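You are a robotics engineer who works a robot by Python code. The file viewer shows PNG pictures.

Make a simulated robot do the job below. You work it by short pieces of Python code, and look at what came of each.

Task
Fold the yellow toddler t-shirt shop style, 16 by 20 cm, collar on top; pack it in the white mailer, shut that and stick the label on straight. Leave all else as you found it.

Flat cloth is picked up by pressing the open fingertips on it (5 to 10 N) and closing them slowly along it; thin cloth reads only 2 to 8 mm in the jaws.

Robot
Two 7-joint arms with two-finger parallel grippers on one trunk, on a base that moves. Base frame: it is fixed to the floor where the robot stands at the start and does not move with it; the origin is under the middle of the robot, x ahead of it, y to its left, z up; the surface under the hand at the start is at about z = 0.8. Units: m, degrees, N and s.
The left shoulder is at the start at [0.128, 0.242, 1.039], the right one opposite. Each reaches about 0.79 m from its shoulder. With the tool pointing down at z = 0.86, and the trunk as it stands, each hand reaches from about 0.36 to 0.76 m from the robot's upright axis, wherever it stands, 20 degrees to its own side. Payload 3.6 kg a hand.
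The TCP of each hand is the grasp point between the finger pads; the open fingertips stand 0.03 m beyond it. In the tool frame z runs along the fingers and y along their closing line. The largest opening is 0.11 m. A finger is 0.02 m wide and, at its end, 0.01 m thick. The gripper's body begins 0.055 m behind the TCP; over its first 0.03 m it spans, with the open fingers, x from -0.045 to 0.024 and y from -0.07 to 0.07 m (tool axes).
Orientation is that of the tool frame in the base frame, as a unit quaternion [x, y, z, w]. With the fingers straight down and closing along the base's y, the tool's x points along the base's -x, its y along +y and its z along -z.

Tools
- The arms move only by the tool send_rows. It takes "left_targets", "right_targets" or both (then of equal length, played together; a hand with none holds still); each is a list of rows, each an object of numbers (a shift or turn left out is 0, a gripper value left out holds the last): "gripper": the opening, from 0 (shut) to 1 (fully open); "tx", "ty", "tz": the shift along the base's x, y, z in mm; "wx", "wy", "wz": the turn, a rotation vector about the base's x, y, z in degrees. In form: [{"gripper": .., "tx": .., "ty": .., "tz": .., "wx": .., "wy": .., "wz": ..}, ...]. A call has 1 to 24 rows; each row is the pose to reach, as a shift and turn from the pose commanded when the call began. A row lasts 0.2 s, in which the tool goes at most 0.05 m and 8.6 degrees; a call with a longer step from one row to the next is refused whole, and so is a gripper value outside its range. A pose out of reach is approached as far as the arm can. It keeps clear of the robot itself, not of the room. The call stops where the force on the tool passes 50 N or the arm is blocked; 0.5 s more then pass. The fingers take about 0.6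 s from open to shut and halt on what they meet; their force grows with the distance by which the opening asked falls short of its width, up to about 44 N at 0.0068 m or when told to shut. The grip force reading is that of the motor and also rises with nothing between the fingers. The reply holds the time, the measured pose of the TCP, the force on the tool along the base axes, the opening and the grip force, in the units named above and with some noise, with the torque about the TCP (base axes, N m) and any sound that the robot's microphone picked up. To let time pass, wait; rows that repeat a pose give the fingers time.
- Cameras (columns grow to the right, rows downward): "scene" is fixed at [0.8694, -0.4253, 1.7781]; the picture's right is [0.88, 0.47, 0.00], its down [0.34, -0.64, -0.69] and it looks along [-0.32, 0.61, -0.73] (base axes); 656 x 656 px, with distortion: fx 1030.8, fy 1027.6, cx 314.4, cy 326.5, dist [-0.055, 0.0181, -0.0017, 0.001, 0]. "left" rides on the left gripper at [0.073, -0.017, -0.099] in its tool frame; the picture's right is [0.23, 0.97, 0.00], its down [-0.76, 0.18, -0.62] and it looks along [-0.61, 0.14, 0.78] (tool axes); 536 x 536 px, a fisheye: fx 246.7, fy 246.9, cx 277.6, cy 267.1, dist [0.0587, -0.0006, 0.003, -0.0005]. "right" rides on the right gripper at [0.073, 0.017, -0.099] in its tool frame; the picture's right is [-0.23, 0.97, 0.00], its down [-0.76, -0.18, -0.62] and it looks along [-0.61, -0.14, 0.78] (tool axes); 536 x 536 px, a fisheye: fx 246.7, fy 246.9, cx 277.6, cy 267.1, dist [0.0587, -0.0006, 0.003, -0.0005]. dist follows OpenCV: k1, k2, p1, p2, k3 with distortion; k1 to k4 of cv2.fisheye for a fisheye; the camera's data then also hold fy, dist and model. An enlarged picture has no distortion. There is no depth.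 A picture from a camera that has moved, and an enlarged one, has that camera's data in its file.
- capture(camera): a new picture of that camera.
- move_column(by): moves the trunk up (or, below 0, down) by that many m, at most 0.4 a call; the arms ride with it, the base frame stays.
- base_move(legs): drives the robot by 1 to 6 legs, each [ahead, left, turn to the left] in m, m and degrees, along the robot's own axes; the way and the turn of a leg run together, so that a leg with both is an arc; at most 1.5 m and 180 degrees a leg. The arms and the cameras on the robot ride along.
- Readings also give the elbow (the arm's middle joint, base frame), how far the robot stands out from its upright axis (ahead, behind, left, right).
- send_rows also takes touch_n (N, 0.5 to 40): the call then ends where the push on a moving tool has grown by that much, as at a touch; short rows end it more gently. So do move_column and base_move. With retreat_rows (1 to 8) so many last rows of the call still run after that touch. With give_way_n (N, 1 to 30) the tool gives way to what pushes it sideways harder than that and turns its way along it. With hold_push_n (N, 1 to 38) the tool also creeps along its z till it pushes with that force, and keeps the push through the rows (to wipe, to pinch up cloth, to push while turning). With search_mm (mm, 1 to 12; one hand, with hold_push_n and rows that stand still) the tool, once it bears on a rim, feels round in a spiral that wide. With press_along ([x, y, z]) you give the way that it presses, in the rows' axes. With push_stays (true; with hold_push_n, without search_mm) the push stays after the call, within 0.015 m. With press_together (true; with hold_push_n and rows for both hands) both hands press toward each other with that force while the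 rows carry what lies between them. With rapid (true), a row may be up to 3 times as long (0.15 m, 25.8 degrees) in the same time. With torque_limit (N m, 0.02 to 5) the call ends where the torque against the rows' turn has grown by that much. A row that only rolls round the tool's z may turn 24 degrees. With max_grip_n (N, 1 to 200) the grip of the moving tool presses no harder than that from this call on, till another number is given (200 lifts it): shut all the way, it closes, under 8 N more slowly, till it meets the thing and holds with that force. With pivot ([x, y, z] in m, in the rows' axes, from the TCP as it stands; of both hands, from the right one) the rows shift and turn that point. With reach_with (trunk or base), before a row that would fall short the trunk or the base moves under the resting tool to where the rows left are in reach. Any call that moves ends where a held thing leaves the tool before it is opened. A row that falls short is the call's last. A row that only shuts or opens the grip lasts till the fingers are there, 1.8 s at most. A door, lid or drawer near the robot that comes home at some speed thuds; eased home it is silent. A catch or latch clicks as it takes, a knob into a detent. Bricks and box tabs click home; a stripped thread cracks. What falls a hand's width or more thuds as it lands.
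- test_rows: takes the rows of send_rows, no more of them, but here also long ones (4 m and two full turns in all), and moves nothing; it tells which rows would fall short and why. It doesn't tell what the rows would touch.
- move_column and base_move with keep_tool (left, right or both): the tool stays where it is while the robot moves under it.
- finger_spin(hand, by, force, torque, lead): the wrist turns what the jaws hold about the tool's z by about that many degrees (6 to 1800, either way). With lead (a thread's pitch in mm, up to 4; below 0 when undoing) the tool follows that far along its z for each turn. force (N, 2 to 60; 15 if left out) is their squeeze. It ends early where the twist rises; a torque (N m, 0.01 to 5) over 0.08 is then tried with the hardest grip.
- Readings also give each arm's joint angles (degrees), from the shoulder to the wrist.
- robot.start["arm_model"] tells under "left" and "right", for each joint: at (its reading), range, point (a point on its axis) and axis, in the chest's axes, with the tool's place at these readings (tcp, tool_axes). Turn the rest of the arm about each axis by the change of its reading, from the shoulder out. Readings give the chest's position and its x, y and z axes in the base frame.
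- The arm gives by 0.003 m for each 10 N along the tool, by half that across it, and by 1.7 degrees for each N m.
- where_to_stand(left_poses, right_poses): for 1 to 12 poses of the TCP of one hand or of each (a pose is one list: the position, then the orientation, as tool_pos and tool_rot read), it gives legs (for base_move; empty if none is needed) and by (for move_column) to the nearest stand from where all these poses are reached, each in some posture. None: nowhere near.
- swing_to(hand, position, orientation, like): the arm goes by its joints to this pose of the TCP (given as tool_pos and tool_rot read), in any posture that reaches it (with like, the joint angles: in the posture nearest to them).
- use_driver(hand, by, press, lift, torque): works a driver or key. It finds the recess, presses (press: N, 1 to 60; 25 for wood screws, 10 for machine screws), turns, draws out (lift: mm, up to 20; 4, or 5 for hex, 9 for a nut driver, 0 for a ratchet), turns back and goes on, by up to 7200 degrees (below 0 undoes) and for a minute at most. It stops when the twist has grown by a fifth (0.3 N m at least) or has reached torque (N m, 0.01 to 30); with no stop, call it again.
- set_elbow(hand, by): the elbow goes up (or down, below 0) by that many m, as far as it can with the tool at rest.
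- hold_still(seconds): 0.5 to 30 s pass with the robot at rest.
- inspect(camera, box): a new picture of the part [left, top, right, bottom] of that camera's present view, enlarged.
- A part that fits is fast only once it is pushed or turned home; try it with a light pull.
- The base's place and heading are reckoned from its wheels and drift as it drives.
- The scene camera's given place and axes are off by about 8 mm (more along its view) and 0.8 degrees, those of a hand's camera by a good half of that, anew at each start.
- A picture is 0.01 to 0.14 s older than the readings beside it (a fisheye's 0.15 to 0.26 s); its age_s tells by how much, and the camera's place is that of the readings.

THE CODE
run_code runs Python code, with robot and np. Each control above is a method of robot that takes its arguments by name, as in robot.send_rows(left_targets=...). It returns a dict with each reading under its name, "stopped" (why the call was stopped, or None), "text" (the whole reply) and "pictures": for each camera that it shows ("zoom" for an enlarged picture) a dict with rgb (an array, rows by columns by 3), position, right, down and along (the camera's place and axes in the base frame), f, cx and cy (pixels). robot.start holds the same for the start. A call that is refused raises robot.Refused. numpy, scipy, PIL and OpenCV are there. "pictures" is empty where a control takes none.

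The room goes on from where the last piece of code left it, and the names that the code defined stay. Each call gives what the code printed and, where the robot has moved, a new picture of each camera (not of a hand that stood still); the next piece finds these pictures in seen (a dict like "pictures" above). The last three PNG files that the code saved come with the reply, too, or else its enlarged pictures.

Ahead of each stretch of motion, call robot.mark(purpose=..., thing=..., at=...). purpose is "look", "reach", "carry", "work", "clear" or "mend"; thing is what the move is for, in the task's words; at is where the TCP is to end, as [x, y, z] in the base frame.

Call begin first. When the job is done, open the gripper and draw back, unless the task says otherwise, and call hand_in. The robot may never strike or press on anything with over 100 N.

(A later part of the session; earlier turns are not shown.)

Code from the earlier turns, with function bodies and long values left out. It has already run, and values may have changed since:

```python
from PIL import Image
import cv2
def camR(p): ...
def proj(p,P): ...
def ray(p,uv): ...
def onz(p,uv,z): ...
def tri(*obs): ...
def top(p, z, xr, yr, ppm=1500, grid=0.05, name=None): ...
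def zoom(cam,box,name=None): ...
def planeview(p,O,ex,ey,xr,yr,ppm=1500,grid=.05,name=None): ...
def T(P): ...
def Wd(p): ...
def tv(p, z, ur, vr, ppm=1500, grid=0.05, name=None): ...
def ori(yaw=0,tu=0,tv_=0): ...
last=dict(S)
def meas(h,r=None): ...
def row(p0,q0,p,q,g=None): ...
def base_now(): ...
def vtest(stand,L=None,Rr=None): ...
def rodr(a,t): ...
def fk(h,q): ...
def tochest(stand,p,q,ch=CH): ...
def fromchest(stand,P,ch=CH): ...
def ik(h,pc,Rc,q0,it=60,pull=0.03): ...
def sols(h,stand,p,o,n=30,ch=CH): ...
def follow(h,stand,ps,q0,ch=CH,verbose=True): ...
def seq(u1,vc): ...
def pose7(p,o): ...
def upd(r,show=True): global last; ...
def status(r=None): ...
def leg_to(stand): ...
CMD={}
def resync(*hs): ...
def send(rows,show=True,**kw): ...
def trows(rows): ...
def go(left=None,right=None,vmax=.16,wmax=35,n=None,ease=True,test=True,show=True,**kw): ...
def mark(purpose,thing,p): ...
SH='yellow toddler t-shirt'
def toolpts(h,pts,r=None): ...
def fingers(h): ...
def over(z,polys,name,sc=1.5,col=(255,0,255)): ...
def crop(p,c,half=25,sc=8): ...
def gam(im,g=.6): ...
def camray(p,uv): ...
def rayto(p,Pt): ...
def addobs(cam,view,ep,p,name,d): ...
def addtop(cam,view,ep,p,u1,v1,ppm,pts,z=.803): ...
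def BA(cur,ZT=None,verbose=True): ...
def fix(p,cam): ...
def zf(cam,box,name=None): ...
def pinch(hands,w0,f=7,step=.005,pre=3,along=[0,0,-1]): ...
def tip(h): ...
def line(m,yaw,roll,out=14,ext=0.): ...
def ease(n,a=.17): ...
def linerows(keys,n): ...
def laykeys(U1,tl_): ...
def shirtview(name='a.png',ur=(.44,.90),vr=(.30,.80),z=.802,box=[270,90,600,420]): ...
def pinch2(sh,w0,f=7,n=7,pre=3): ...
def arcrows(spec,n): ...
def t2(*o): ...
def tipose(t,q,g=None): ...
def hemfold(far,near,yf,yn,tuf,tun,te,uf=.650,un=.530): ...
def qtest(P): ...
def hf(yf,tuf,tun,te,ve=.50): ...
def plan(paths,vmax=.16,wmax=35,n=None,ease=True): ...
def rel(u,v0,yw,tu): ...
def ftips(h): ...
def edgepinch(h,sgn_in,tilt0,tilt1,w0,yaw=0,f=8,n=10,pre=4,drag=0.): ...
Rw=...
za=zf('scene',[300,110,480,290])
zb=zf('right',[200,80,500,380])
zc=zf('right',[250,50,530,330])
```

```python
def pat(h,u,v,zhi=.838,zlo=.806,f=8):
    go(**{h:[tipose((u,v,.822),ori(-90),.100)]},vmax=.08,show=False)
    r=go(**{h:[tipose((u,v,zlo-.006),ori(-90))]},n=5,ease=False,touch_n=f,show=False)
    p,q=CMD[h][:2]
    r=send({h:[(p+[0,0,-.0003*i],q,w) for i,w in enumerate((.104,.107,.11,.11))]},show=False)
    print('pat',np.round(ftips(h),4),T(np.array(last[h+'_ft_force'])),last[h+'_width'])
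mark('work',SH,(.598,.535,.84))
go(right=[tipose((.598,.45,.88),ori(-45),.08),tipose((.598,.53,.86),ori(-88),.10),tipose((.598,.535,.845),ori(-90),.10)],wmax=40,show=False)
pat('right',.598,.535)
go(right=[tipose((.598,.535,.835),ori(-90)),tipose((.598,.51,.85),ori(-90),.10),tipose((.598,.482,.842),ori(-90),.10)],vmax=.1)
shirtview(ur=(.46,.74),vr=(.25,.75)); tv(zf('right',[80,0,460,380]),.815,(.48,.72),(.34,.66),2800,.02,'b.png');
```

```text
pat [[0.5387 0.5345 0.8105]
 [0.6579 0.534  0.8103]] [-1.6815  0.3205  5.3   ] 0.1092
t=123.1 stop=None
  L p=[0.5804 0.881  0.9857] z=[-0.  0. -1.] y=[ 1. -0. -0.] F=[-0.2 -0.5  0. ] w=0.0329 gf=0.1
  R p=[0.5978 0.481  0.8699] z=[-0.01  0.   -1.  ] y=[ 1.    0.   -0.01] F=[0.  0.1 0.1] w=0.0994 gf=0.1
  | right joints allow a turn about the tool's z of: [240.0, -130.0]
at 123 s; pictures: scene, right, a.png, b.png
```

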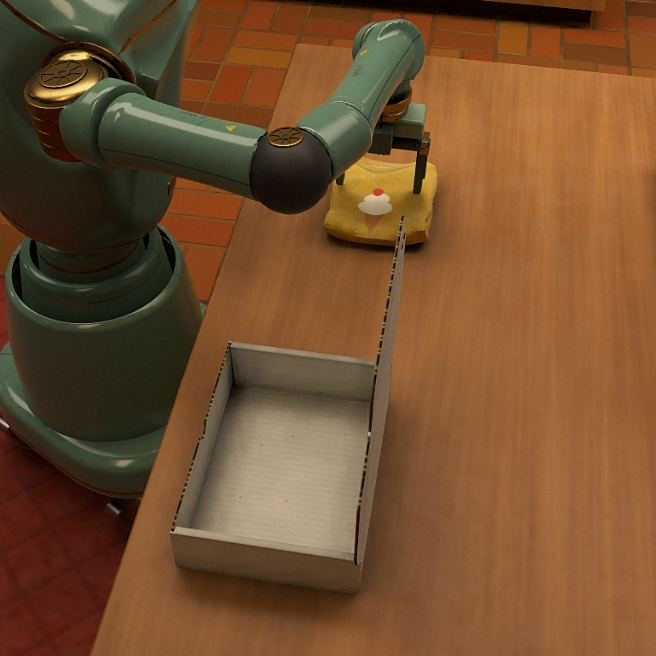

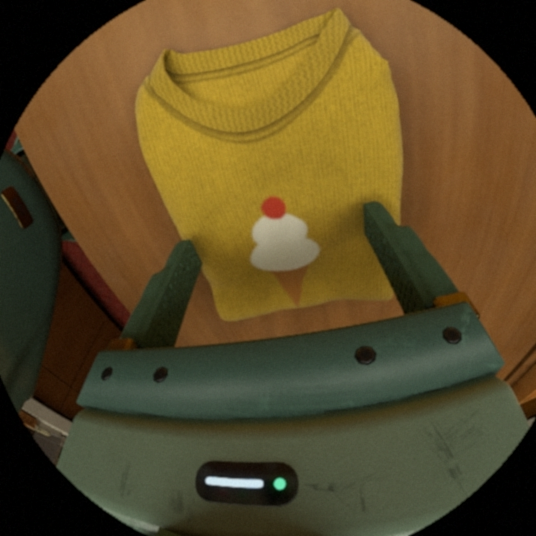

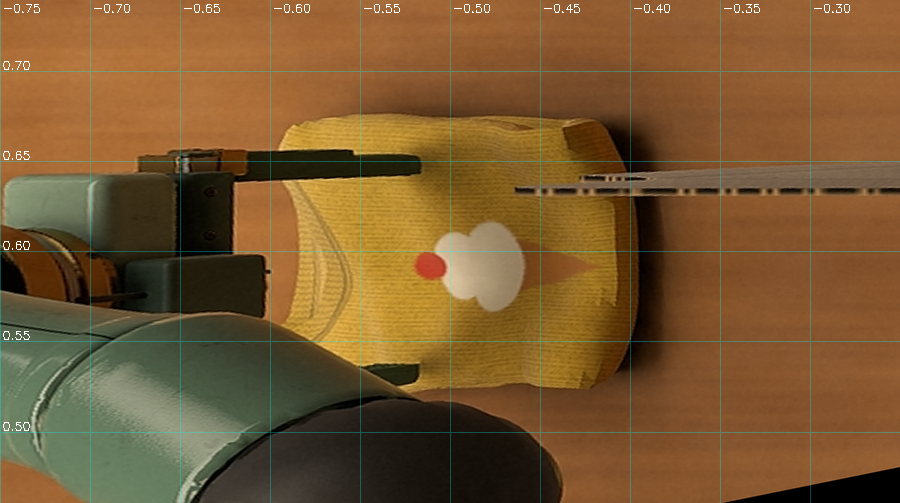

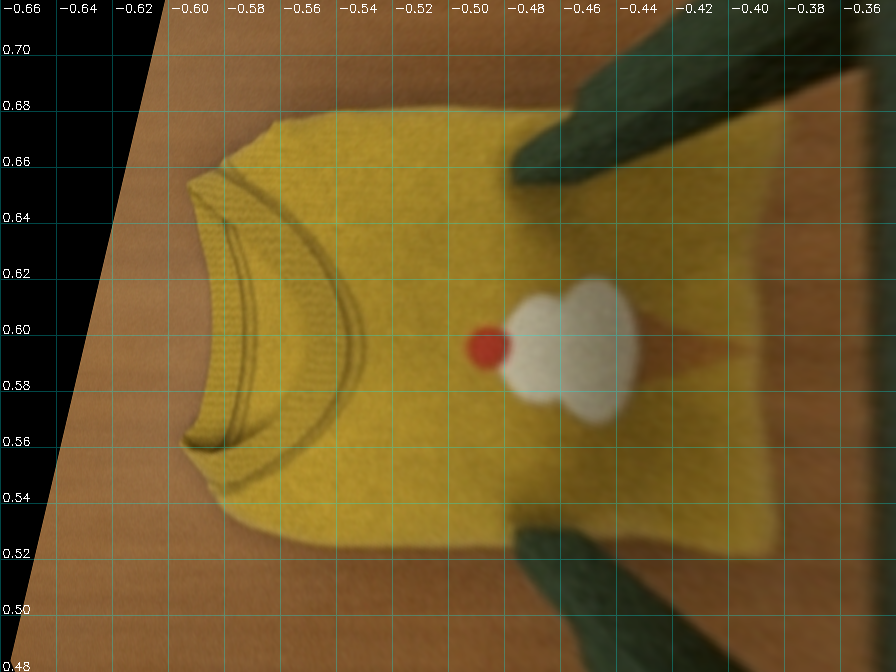

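```python
mark('work',SH,(.598,.475,.84))
pat('right',.598,.472)
mark('reach',SH,tipose((.598,.412,.845),ori(0,0,7))[0])
go(right=[tipose((.598,.472,.84),ori(-90)),tipose((.598,.445,.865),ori(-50,0,2),.08),tipose((.598,.415,.855),ori(-5,0,6),.048),tipose((.598,.412,.845),ori(0,0,7),.046)],wmax=40)
shirtview(ur=(.46,.74),vr=(.25,.75)); tv(zf('right',[180,50,520,390]),.815,(.48,.72),(.34,.66),2800,.02,'b.png');
```

```text
pat [[0.5373 0.4716 0.8092]
 [0.6571 0.4717 0.809 ]] [-1.1195  0.7724  4.    ] 0.1098
t=131.1 stop=None
  L p=[0.5804 0.881  0.9857] z=[-0.  0. -1.] y=[ 1. -0. -0.] F=[-0.  -0.1  0.1] w=0.0329 gf=0.2
  R p=[0.598  0.4077 0.8727] z=[ 0.    0.11 -0.99] y=[0.   0.99 0.11] F=[-0.1 -0.2  0.5] w=0.0460 gf=0.0
  | right joints allow a turn about the tool's z of: [340.0, -30.0]
at 131 s; pictures: scene, right, a.png, b.png
```

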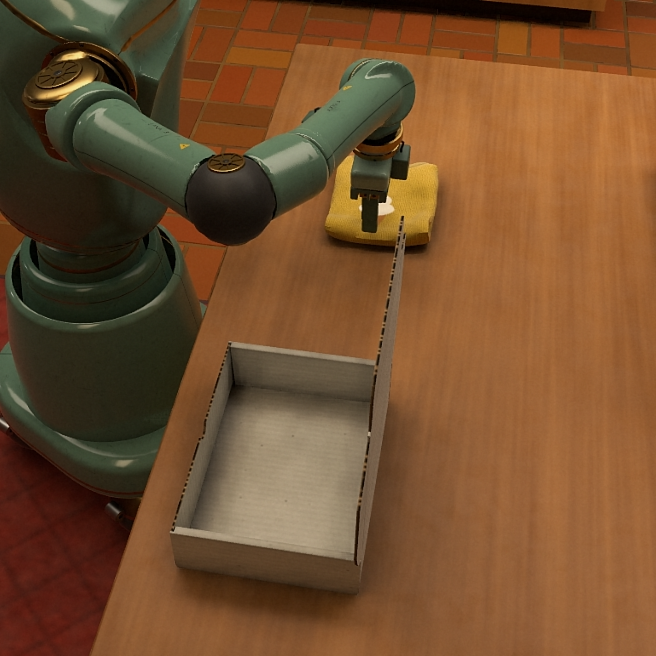

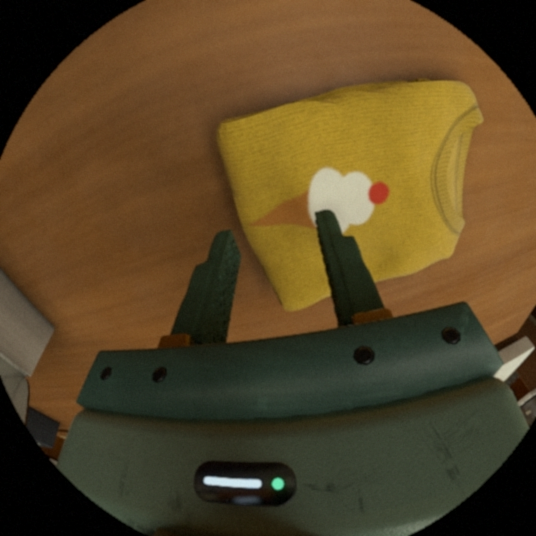

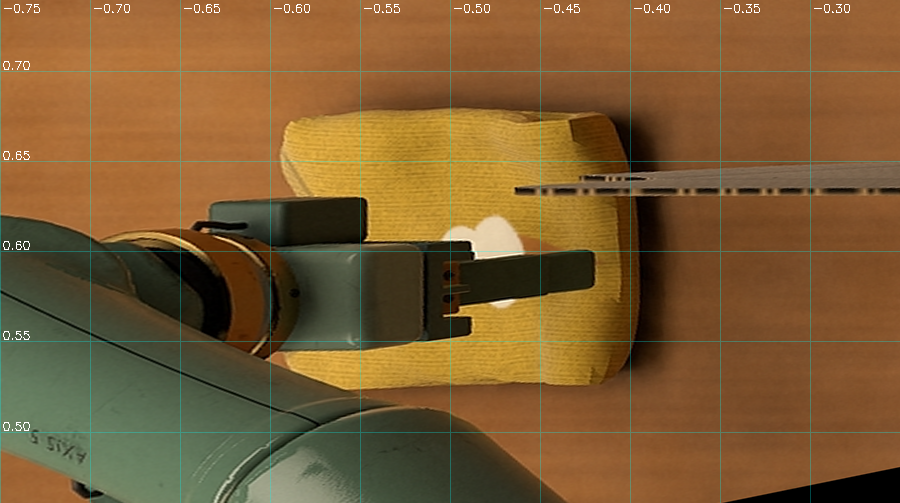

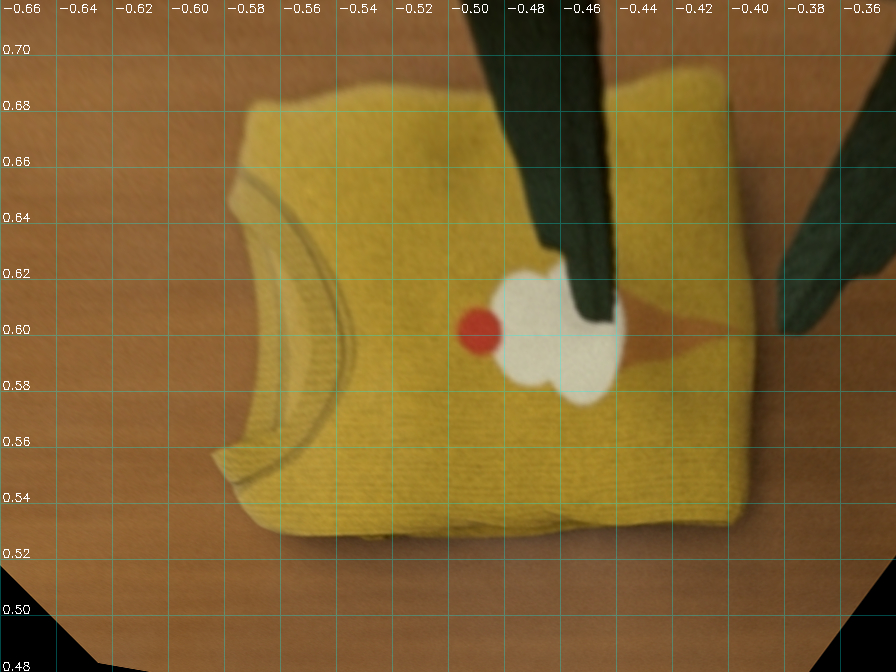

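```python
mark('reach',SH,tipose((.602,.410,.806),ori(0,0,7))[0])
go(right=[tipose((.602,.409,.822),ori(0,0,7),.046)],vmax=.06,show=False)
r=go(right=[tipose((.602,.409,.796),ori(0,0,7))],n=6,ease=False,touch_n=4)
print(ftips('right'))
r=edgepinch('right',1,7,14,.046,drag=-.004)
print(ftips('right')); zoom('right',[160,120,400,360],'b.png'); zoom('scene',[300,120,470,290],'a.png');
```

```text
t=134.0 stop=stopped in row 6 (right hand): the force on the tool changed by as much as was asked; the commanded pose now lies on the row's line, as far along as the tool got
  L p=[0.58   0.8809 0.9859] z=[-0.  0. -1.] y=[ 1. -0. -0.] F=[-0.1 -0.2  0.2] w=0.0329 gf=0.0
  R p=[0.6023 0.405  0.834 ] z=[ 0.    0.12 -0.99] y=[0.   0.99 0.12] F=[-0.2 -0.4  2.7] w=0.0460 gf=0.1
  | right joints allow a turn about the tool's z of: [340.0, -40.0]
  | stopped in row 6 (right hand): the force on the tool changed by as much as was asked; the commanded pose now lies on the row's line, as far along as the tool got
[array([0.6023, 0.3807, 0.8009]), array([0.6024, 0.4364, 0.8075])]
t=137.4 stop=None
  L p=[0.5799 0.8809 0.986 ] z=[-0.  0. -1.] y=[ 1. -0. -0.] F=[ 0.2 -0.2  0. ] w=0.0329 gf=0.0
  R p=[0.6022 0.4151 0.8327] z=[-0.    0.25 -0.97] y=[-0.    0.97  0.25] F=[ 0.2 -2.   6.4] w=0.0089 gf=38.6
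  | right joints allow a turn about the tool's z of: [340.0, -30.0]
[array([0.6022, 0.4134, 0.8013]), array([0.6022, 0.4317, 0.806 ])]
at 137 s; pictures: scene, right, b.png, a.png
```

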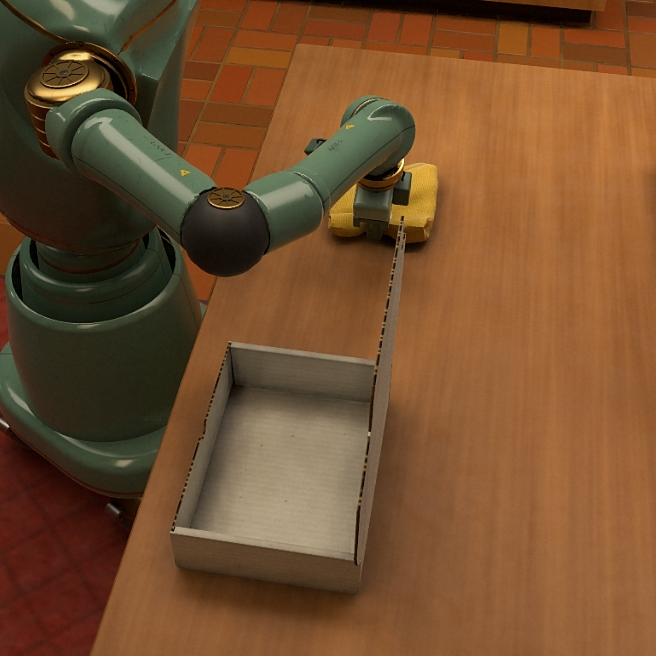

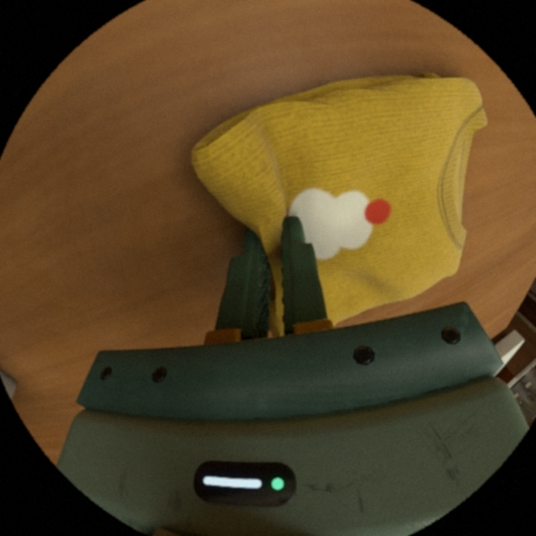

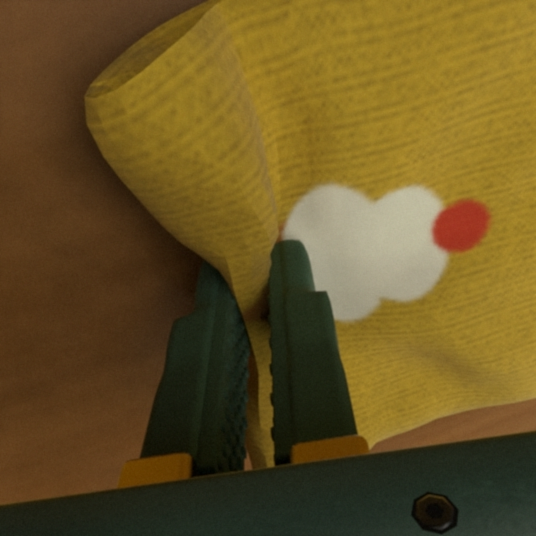

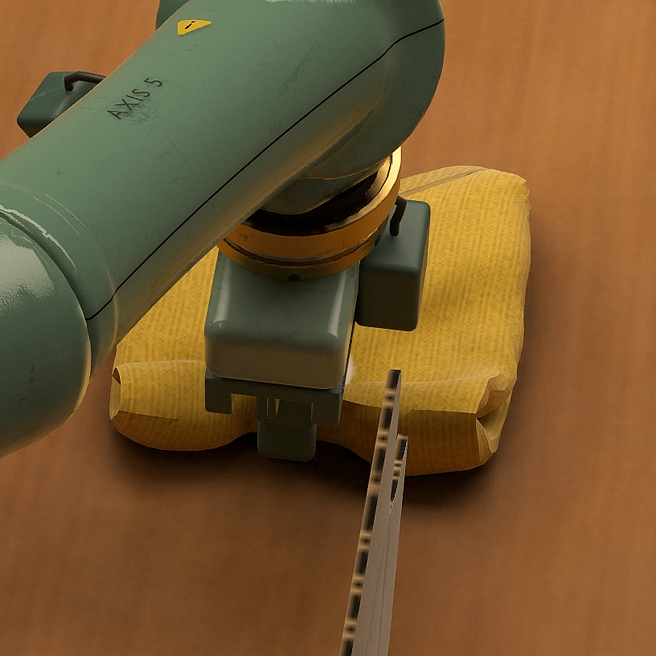

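```python
p,q=CMD['right'][:2]
mark('carry',SH,tipose((.596,.615,1.07),ori())[0])
go(right=[(p+[0,0,.004],None,0.),tipose((.601,.45,.87),ori(0,0,14),0.),tipose((.599,.54,.975),ori(0,0,7),0.),tipose((.596,.615,1.07),ori(0,0,0),0.)],vmax=.12)
print(T(np.array(last['right_elbow'])),T(np.array(last['left_elbow'])))
zoom('scene',[290,0,500,210],'a.png'); zoom('right',[120,60,420,360],'b.png');
```

```text
t=141.3 stop=None
  L p=[0.5804 0.881  0.9857] z=[-0.  0. -1.] y=[ 1. -0. -0.] F=[ 0.1 -0.3  0. ] w=0.0329 gf=0.1
  R p=[0.5966 0.6164 1.0972] z=[-0. -0. -1.] y=[-0.  1. -0.] F=[-0.  -0.1 -0.3] w=0.0085 gf=37.2
  | right joints allow a turn about the tool's z of: [330.0, -20.0]
[0.479  0.3586 1.223 ] [0.3652 1.0654 1.112 ]
at 142 s; pictures: scene, right, a.png, b.png
```

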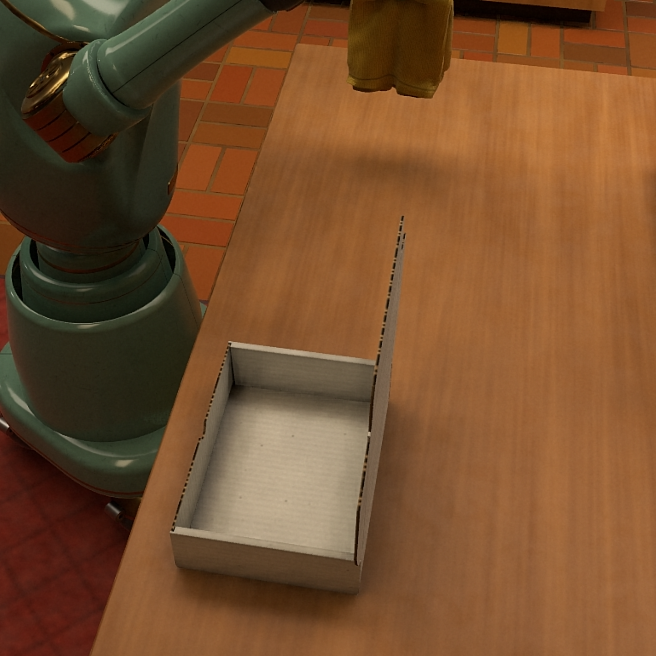

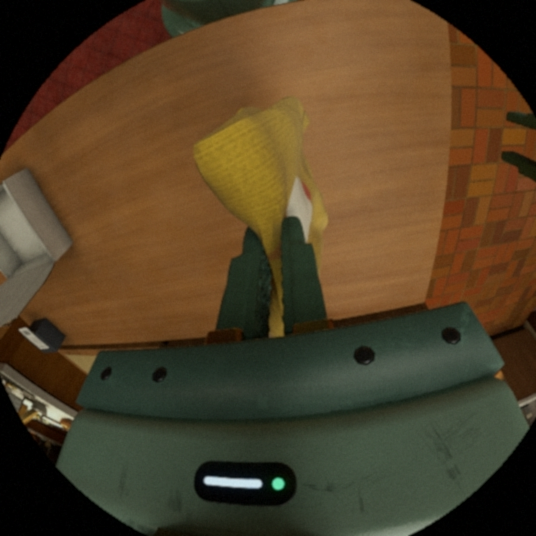

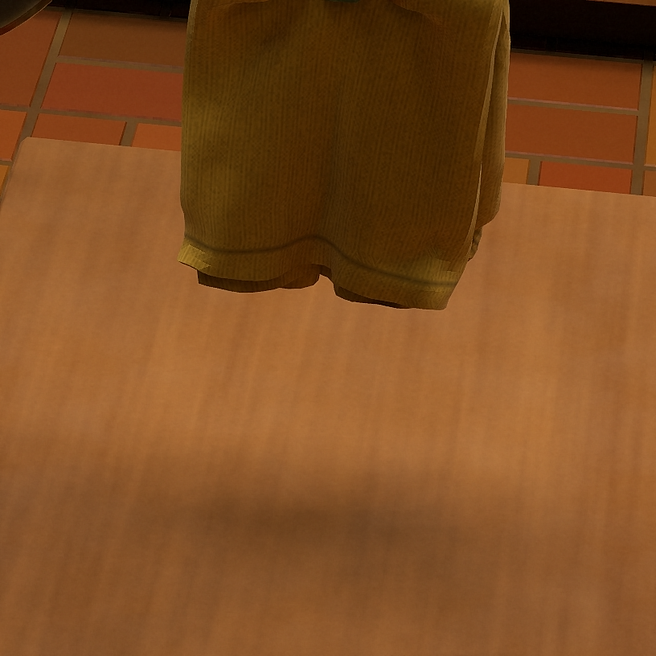

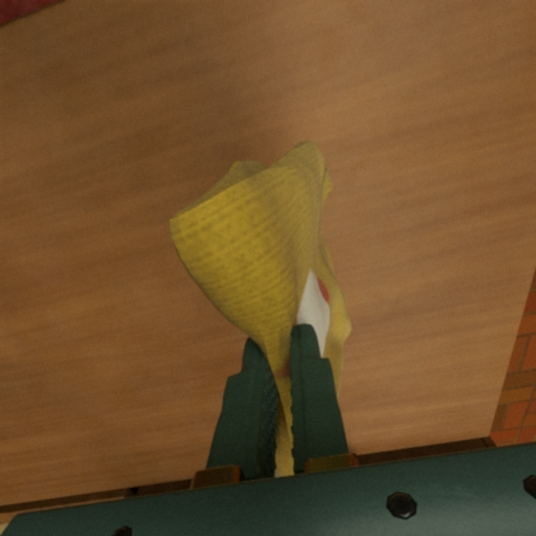

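```python
lg=leg_to((0.005,0.005,0)); print(lg)
mark('carry',SH,(.50,.06,1.097))
r=upd(robot.base_move(legs=[lg])); print(base_now()); resync(); CMD['right'][2]=0.
P5=dict(seen)
zoom('scene',[140,200,520,620],'a.png');
```

```text
[-0.10024526146406826, -0.5479418307473085, -1.1000000000000014]
t=145.5 stop=None
  L p=[0.4896 0.3094 0.9857] z=[-0.  0. -1.] y=[ 1.   -0.02 -0.  ] F=[-0.  -0.1  0.1] w=0.0329 gf=0.0
  R p=[0.5014 0.0447 1.097 ] z=[-0. -0. -1.] y=[ 0.01  1.   -0.  ] F=[ 0.3  0.2 -0.4] w=0.0085 gf=36.8
(np.float64(-0.0009809451234048393), np.float64(-0.01741085140551341), 0.3000000000000007)
at 146 s; pictures: scene, right, left, a.png
```

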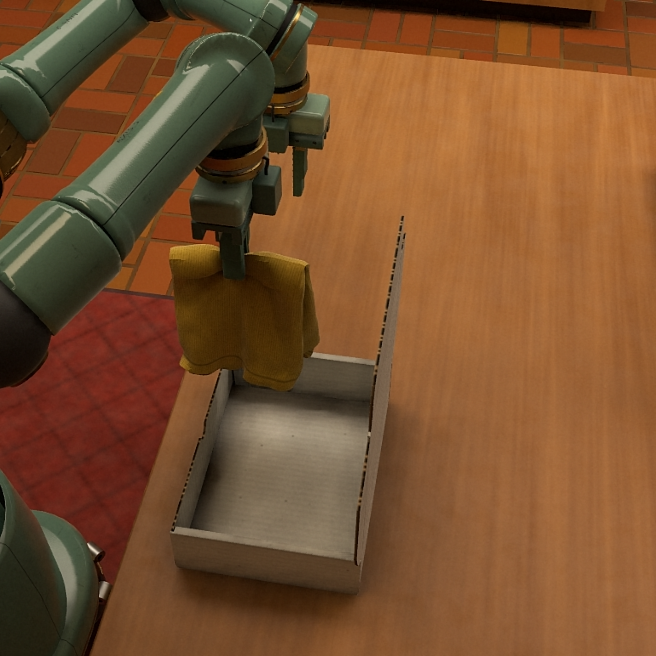

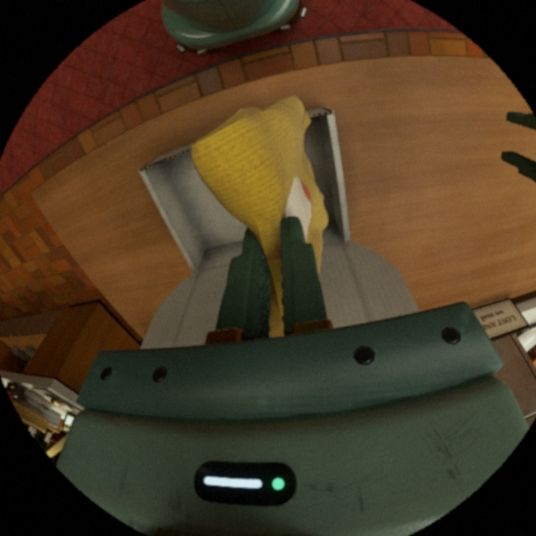

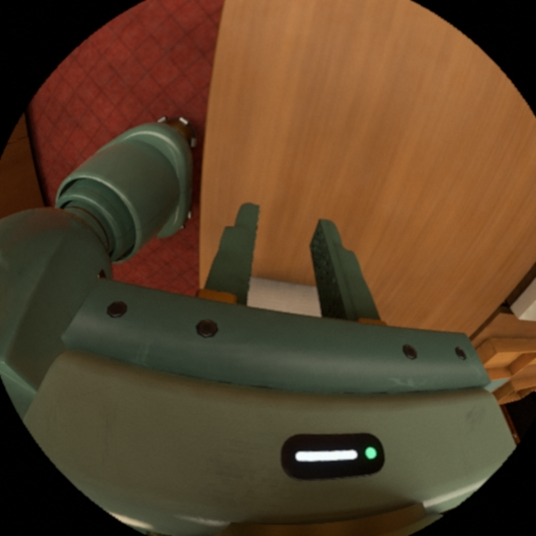

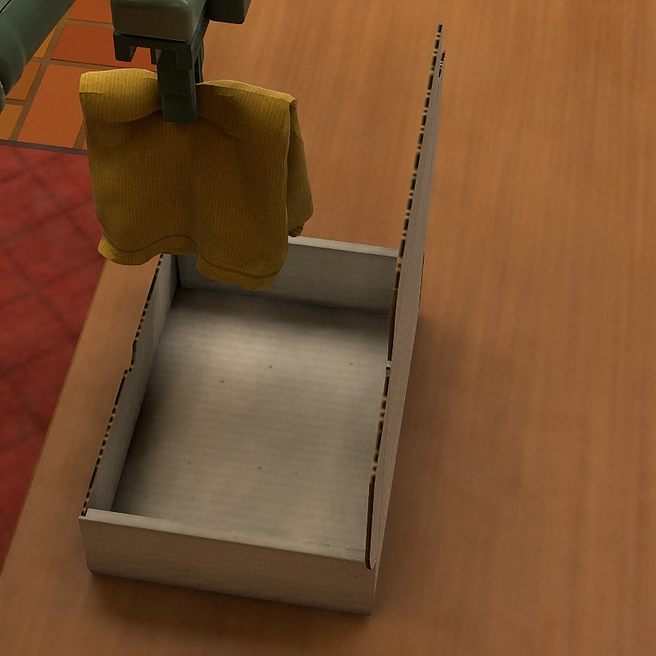

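```python
def tiles(cam,cs,half=20,name='a.png',size=400,g=.7):
    zs=[];ims=[]
    for c in cs:
        z=zoom(cam,[int(c[0]-half),int(c[1]-half),int(c[0]+half),int(c[1]+half)]); zs.append(z)
        ims.append(gam(cv2.resize(z['rgb'],(size,size),interpolation=cv2.INTER_AREA),g))
    while len(ims)%2: ims.append(ims[0]*0)
    Image.fromarray(np.vstack([np.hstack(ims[i:i+2]) for i in range(0,len(ims),2)])).save(name); return zs
def tuv(z,uv,size=400): return (np.array(uv,float)%size+.5)*z['rgb'].shape[0]/size-.5
TR=tiles('right',[(331,110),(141,172),(350,240),(194,272)],20,'a.png')
TS=tiles('scene',[(171,531),(357,562),(376,362),(234,272)],20,'b.png')
zL=zoom('left',[220,240,350,370],'c.png')
```

```text
at 148 s; pictures: a.png, b.png, c.png
```

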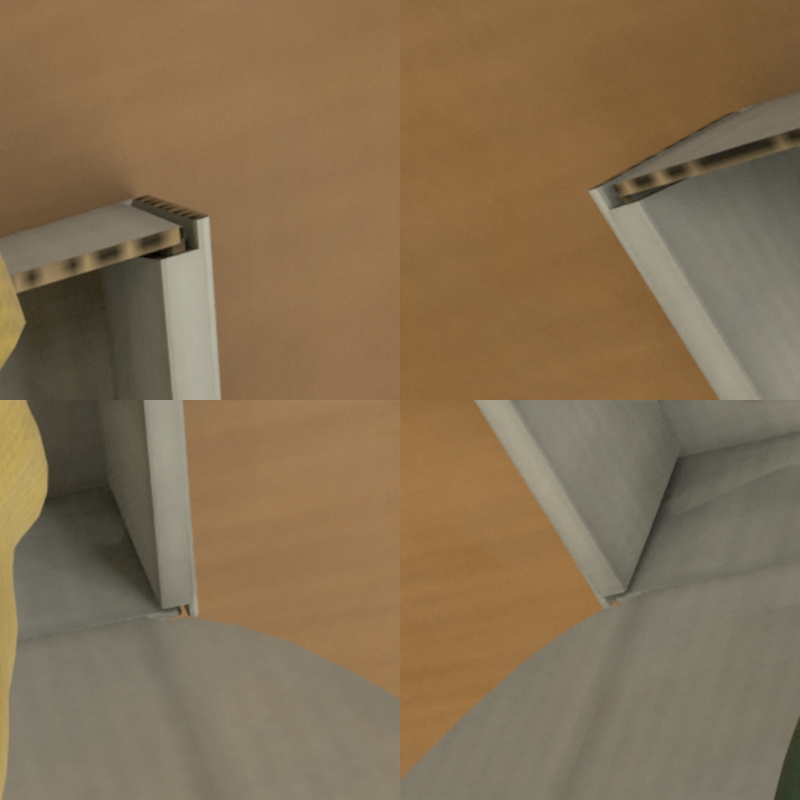

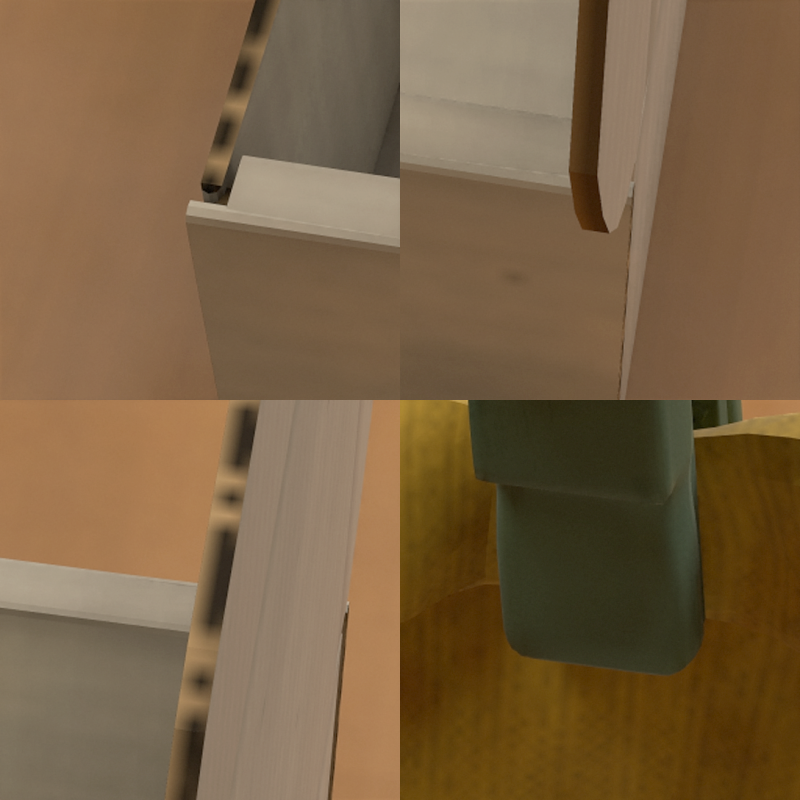

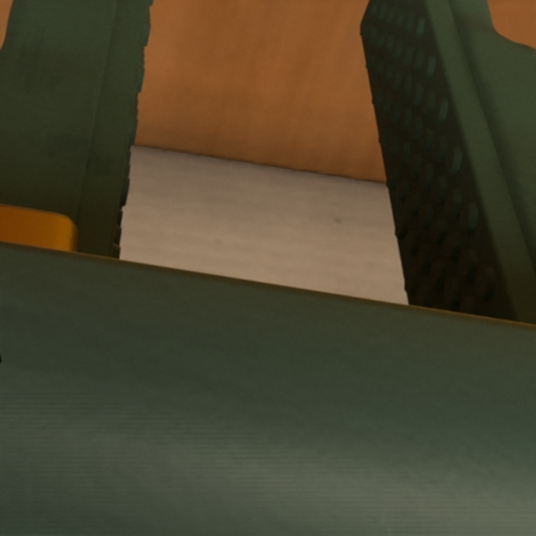

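```python
for z,n,uv in zip(TR,('bFL','bFR','bBL','bBR'),[(209,217),(590,190),(198,614),(608,608)]): addobs('right','R5',2,z,n,camray(z,tuv(z,uv)))
for z,n,uv in zip(TS,('bFR','bBR','bBL'),[(189,204),(633,186),(349,603)]): addobs('scene','S',None,z,n,camray(z,tuv(z,uv)))
CAL=BA(2,ZT=.797)
tipw=toolpts('right',[[0,-(last['right_width']/2+.009),.029]])[0]
print('finger check',proj(fix(TS[3],'scene'),tipw),tuv(TS[3],(595,668)))
za=zf('scene',[160,230,330,400],'a.png'); zb=zf('right',[170,80,350,260],'b.png')
```

```text
cost 22.24109480745693 255
scene [-0.5393  4.8381 -4.9496] [-0.1563  0.4251  0.1121]
left [-1.4128  2.8958  5.7461] [-0.0692 -0.7875 -0.4735]
right [ 1.4796 -2.1549  7.6212] [-0.117   0.2042  0.0135]
L0 [-0.2 -0.4  2.4] [-0.14 -0.13 -0.02]
L1 [ 0.6 -1.1  1.2] [-0.15 -0.12  0.02]
L2 [-1.5  0.8  1.6] [ 0.01  0.05 -0.08]
R0 [ 0.1  1.2 -1.7] [0.02 0.02 0.14]
R1 [-0.1 -1.3 -0.9] [-0.08 -0.07  0.02]
R2 [ 1.   1.7 -0.8] [ 0.08 -0.03  0.02]
R5 [-0.  -0.  -0.6] [ 0.01  0.01 -0.01]
{0: array([-0.0007,  0.0003,  0.002 ]), 1: array([0.0022, 0.0015, 0.0027]), None: array([-0.0007,  0.0001, -0.0015])} [ 0.0011 -0.0005 -0.0584 -0.0036]
apL [0.7086 0.6138 0.7988]
apR [0.7097 0.3101 0.799 ]
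bBL [0.6575 0.1262 0.8674]
bBR [ 0.6584 -0.1423  0.8673]
bFL [0.4614 0.1256 0.868 ]
bFR [ 0.462  -0.144   0.8687]
cherry [0.7564 0.4623 0.8001]
colL [0.8777 0.5127 0.7988]
colR [0.8785 0.4124 0.7985]
cone [0.6604 0.4617 0.7998]
hemL [0.4761 0.6121 0.7987]
hemR [0.478  0.31   0.7996]
slL [0.7718 0.7013 0.7999]
slR [0.7747 0.223  0.7993]
slRl [0.694  0.2737 0.8012]
finger check [349.5601 435.5214] [320.12 439.84]
at 148 s; pictures: a.png, b.png
```

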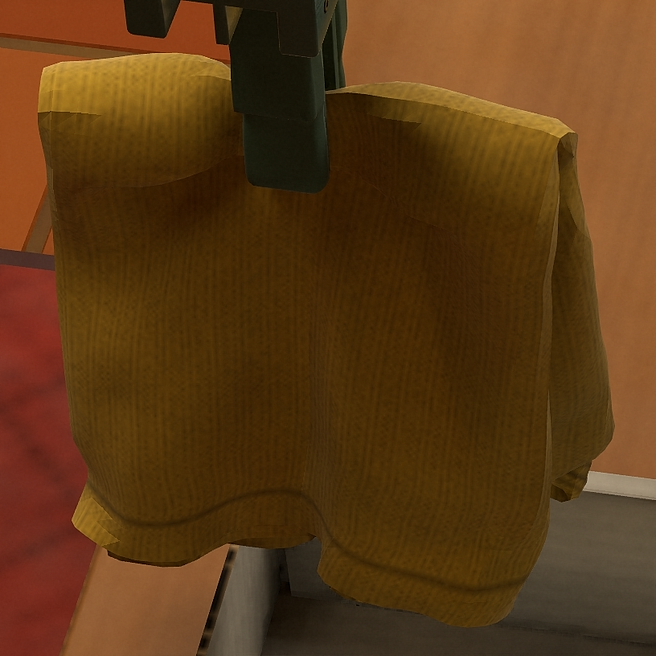

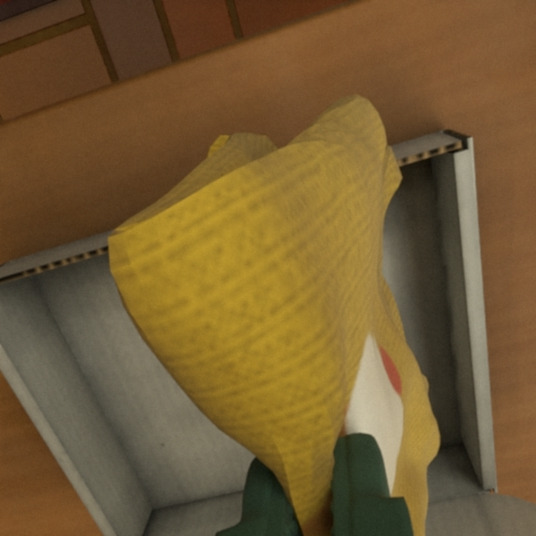

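```python
print('hem near',t2((za,(74,522)),(zb,(222,136))))
print('nose near',t2((za,(42,88)),(zb,(110,240))))
for n,z,uv in[('sh near',zb,(360,97)),('tip near',zb,(400,175)),('sh far',zb,(438,445)),('hem far',za,(500,622)),('sh far s',za,(612,432)),('tip far s',za,(565,498))]:
    print(n,[np.round(T(onz(z,uv,zz))[:2],3) for zz in(.90,.92,.94)])
```

```text
hem near (array([0.4328, 0.0249, 0.9314]), array([0.4, 0.4]))
nose near (array([0.4388, 0.0294, 1.0952]), array([0.4, 0.4]))
sh near [array([0.435, 0.078]), array([0.434, 0.077]), array([0.434, 0.076])]
tip near [array([0.464, 0.089]), array([0.462, 0.087]), array([0.459, 0.085])]
sh far [array([0.595, 0.089]), array([0.584, 0.088]), array([0.572, 0.086])]
hem far [array([0.553, 0.035]), array([0.556, 0.019]), array([0.56 , 0.003])]
sh far s [array([0.572, 0.114]), array([0.575, 0.096]), array([0.578, 0.078])]
tip far s [array([0.563, 0.085]), array([0.566, 0.068]), array([0.569, 0.051])]
at 148 s; pictures: none, as the robot has not moved
```

```python
K=[(.535,.10,1.06,8),(.556,.155,1.035,18),(.557,.150,.992,22),(.557,.10,.975,27),(.557,.05,.945,30),(.557,.012,.895,28),(.557,-.025,.85,23),(.557,-.080,.818,12)]
Rw=[tipose((u,v,z),ori(0,0,t)) for u,v,z,t in K]
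mark('carry',SH,Rw[-1][0])
rows=plan({'right':Rw},vmax=.10,wmax=25); print(len(rows['right']),trows(rows))
assert 'every row' in trows(rows)
r=send(rows)
zoom('scene',[150,300,420,600],'a.png');
```

```text
28 every row is in reach
t=154.3 stop=None
  L p=[0.4894 0.3091 0.9861] z=[-0.  0. -1.] y=[ 1.   -0.02 -0.  ] F=[-0.  -0.4  0.1] w=0.0329 gf=0.0
  R p=[ 0.5568 -0.0867  0.8476] z=[-0.    0.21 -0.98] y=[-0.    0.98  0.21] F=[ 0.1 -0.   0.6] w=0.0083 gf=35.8
  | right joints allow a turn about the tool's z of: [340.0, -30.0]
at 154 s; pictures: scene, right, a.png
```

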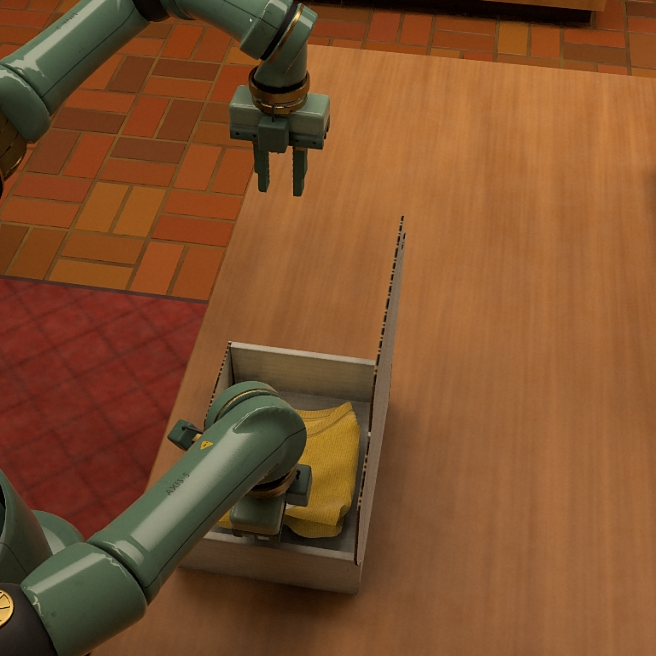

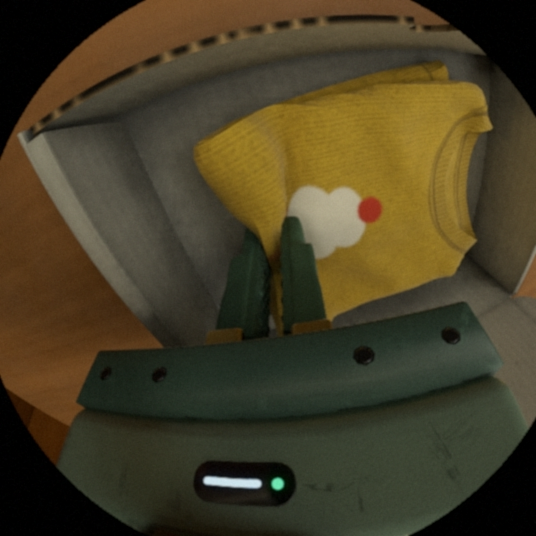

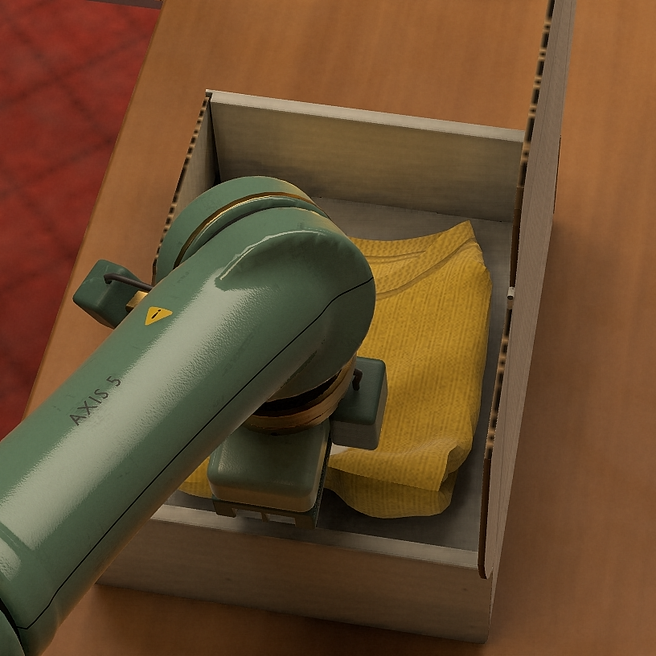

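```python
pr_=fix(seen['right'],'right')
i1=tv(pr_,.806,(.44,.68),(-.16,.14),2800,.02)
i2=tv(zf('scene',[150,300,420,600]),.808,(.44,.68),(-.16,.14),2800,.02)
Image.fromarray(gam(i1,.8)).save('a.png'); Image.fromarray(gam(i2,.8)).save('b.png')
```

```text
at 154 s; pictures: a.png, b.png
```

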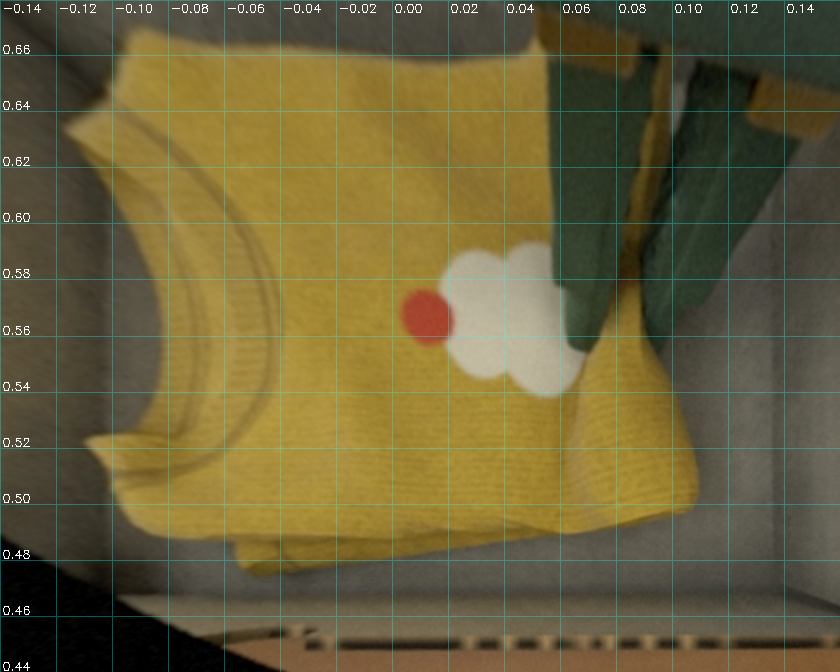

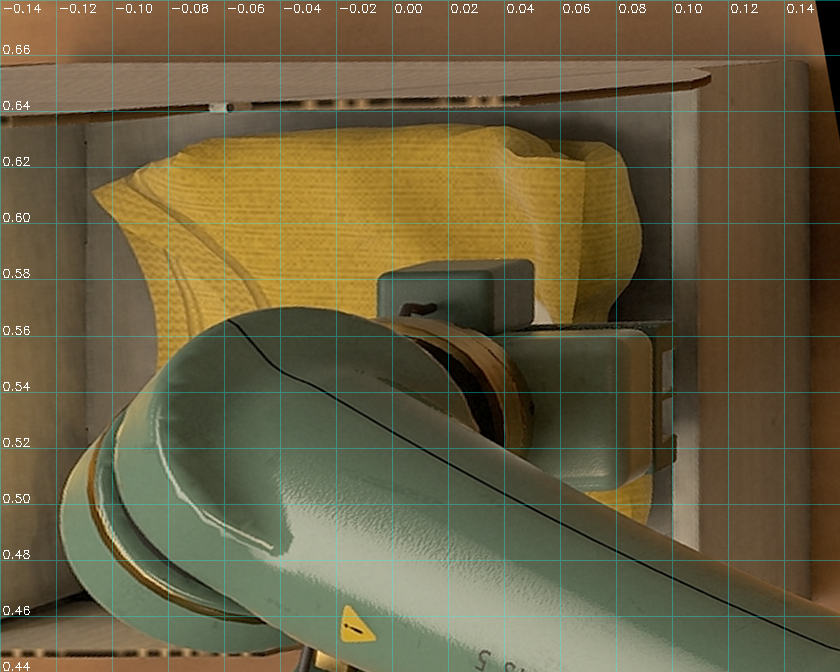

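```python
Rw=[tipose((.557,-.083,.818),ori(0,0,8),.026),tipose((.557,-.097,.822),ori(0,0,0),.026),tipose((.557,-.097,.85),ori(0,0,-2),.026),tipose((.557,-.075,.885),ori(0,0,0),.012)]
mark('clear',SH,Rw[-1][0])
go(right=Rw,vmax=.06)
i1=tv(fix(seen['right'],'right'),.815,(.44,.68),(-.16,.14),2800,.02); Image.fromarray(gam(i1,.8)).save('b.png')
zoom('scene',[150,300,420,600],'a.png');
```

```text
t=157.2 stop=None
  L p=[0.4895 0.3092 0.986 ] z=[-0.  0. -1.] y=[ 1.   -0.02 -0.  ] F=[-0.1 -0.2  0.2] w=0.0329 gf=0.1
  R p=[ 0.5563 -0.0766  0.9141] z=[ 0.01 -0.   -1.  ] y=[-0.  1. -0.] F=[ 0.1  0.1 -0.3] w=0.0133 gf=0.2
  | right joints allow a turn about the tool's z of: [340.0, -30.0]
at 157 s; pictures: scene, right, b.png, a.png
```

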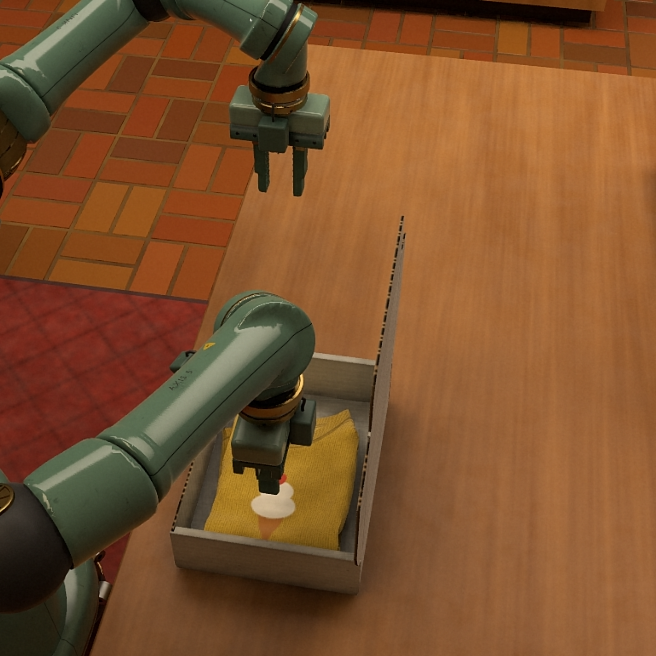

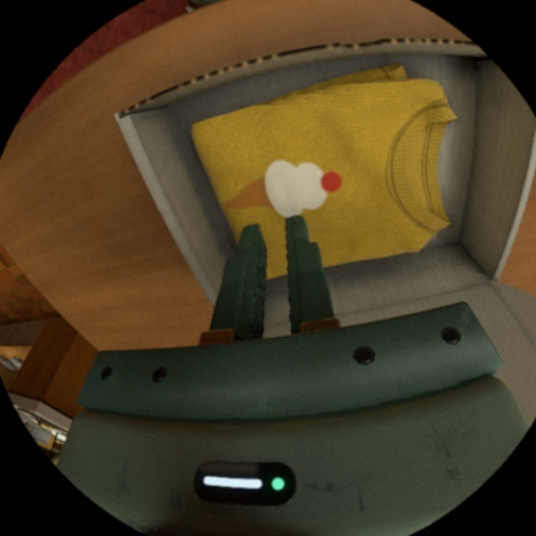

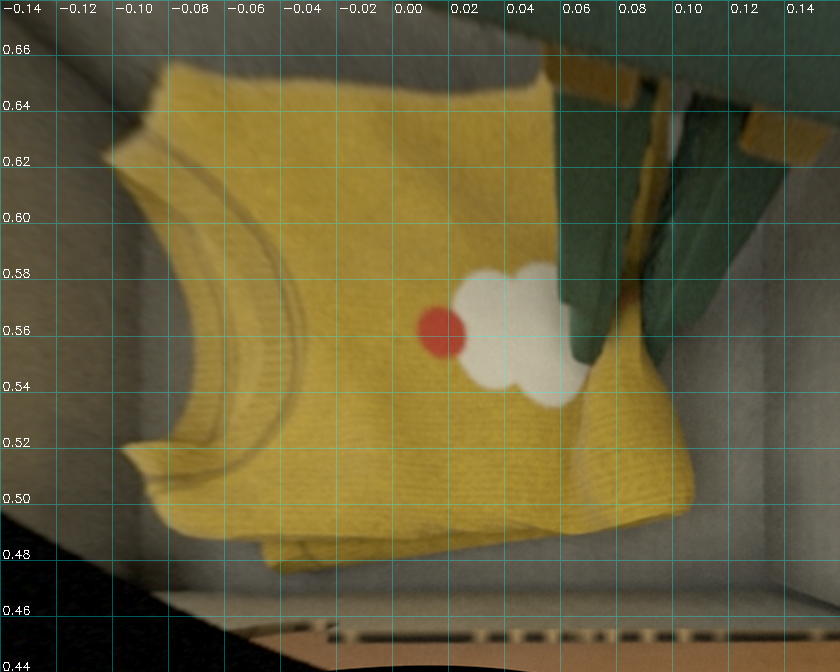

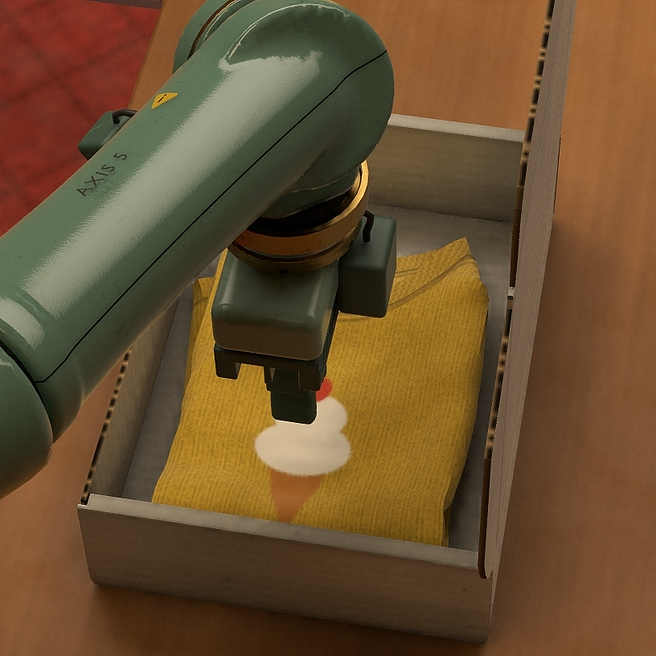

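```python
P6=dict(seen)
zb=zf('right',[100,30,520,330],None)
i1=tv(fix(seen['right'],'right'),.818,(.44,.68),(-.16,.14),2800,.02); Image.fromarray(gam(i1,.8)).save('b.png')
zc=zf('right',[110,90,290,270],'a.png')
i1=tv(fix(seen['right'],'right'),.801,(.44,.68),(-.16,.14),2800,.02); Image.fromarray(gam(i1,.6)).save('c.png')
```

```text
at 157 s; pictures: b.png, a.png, c.png
```

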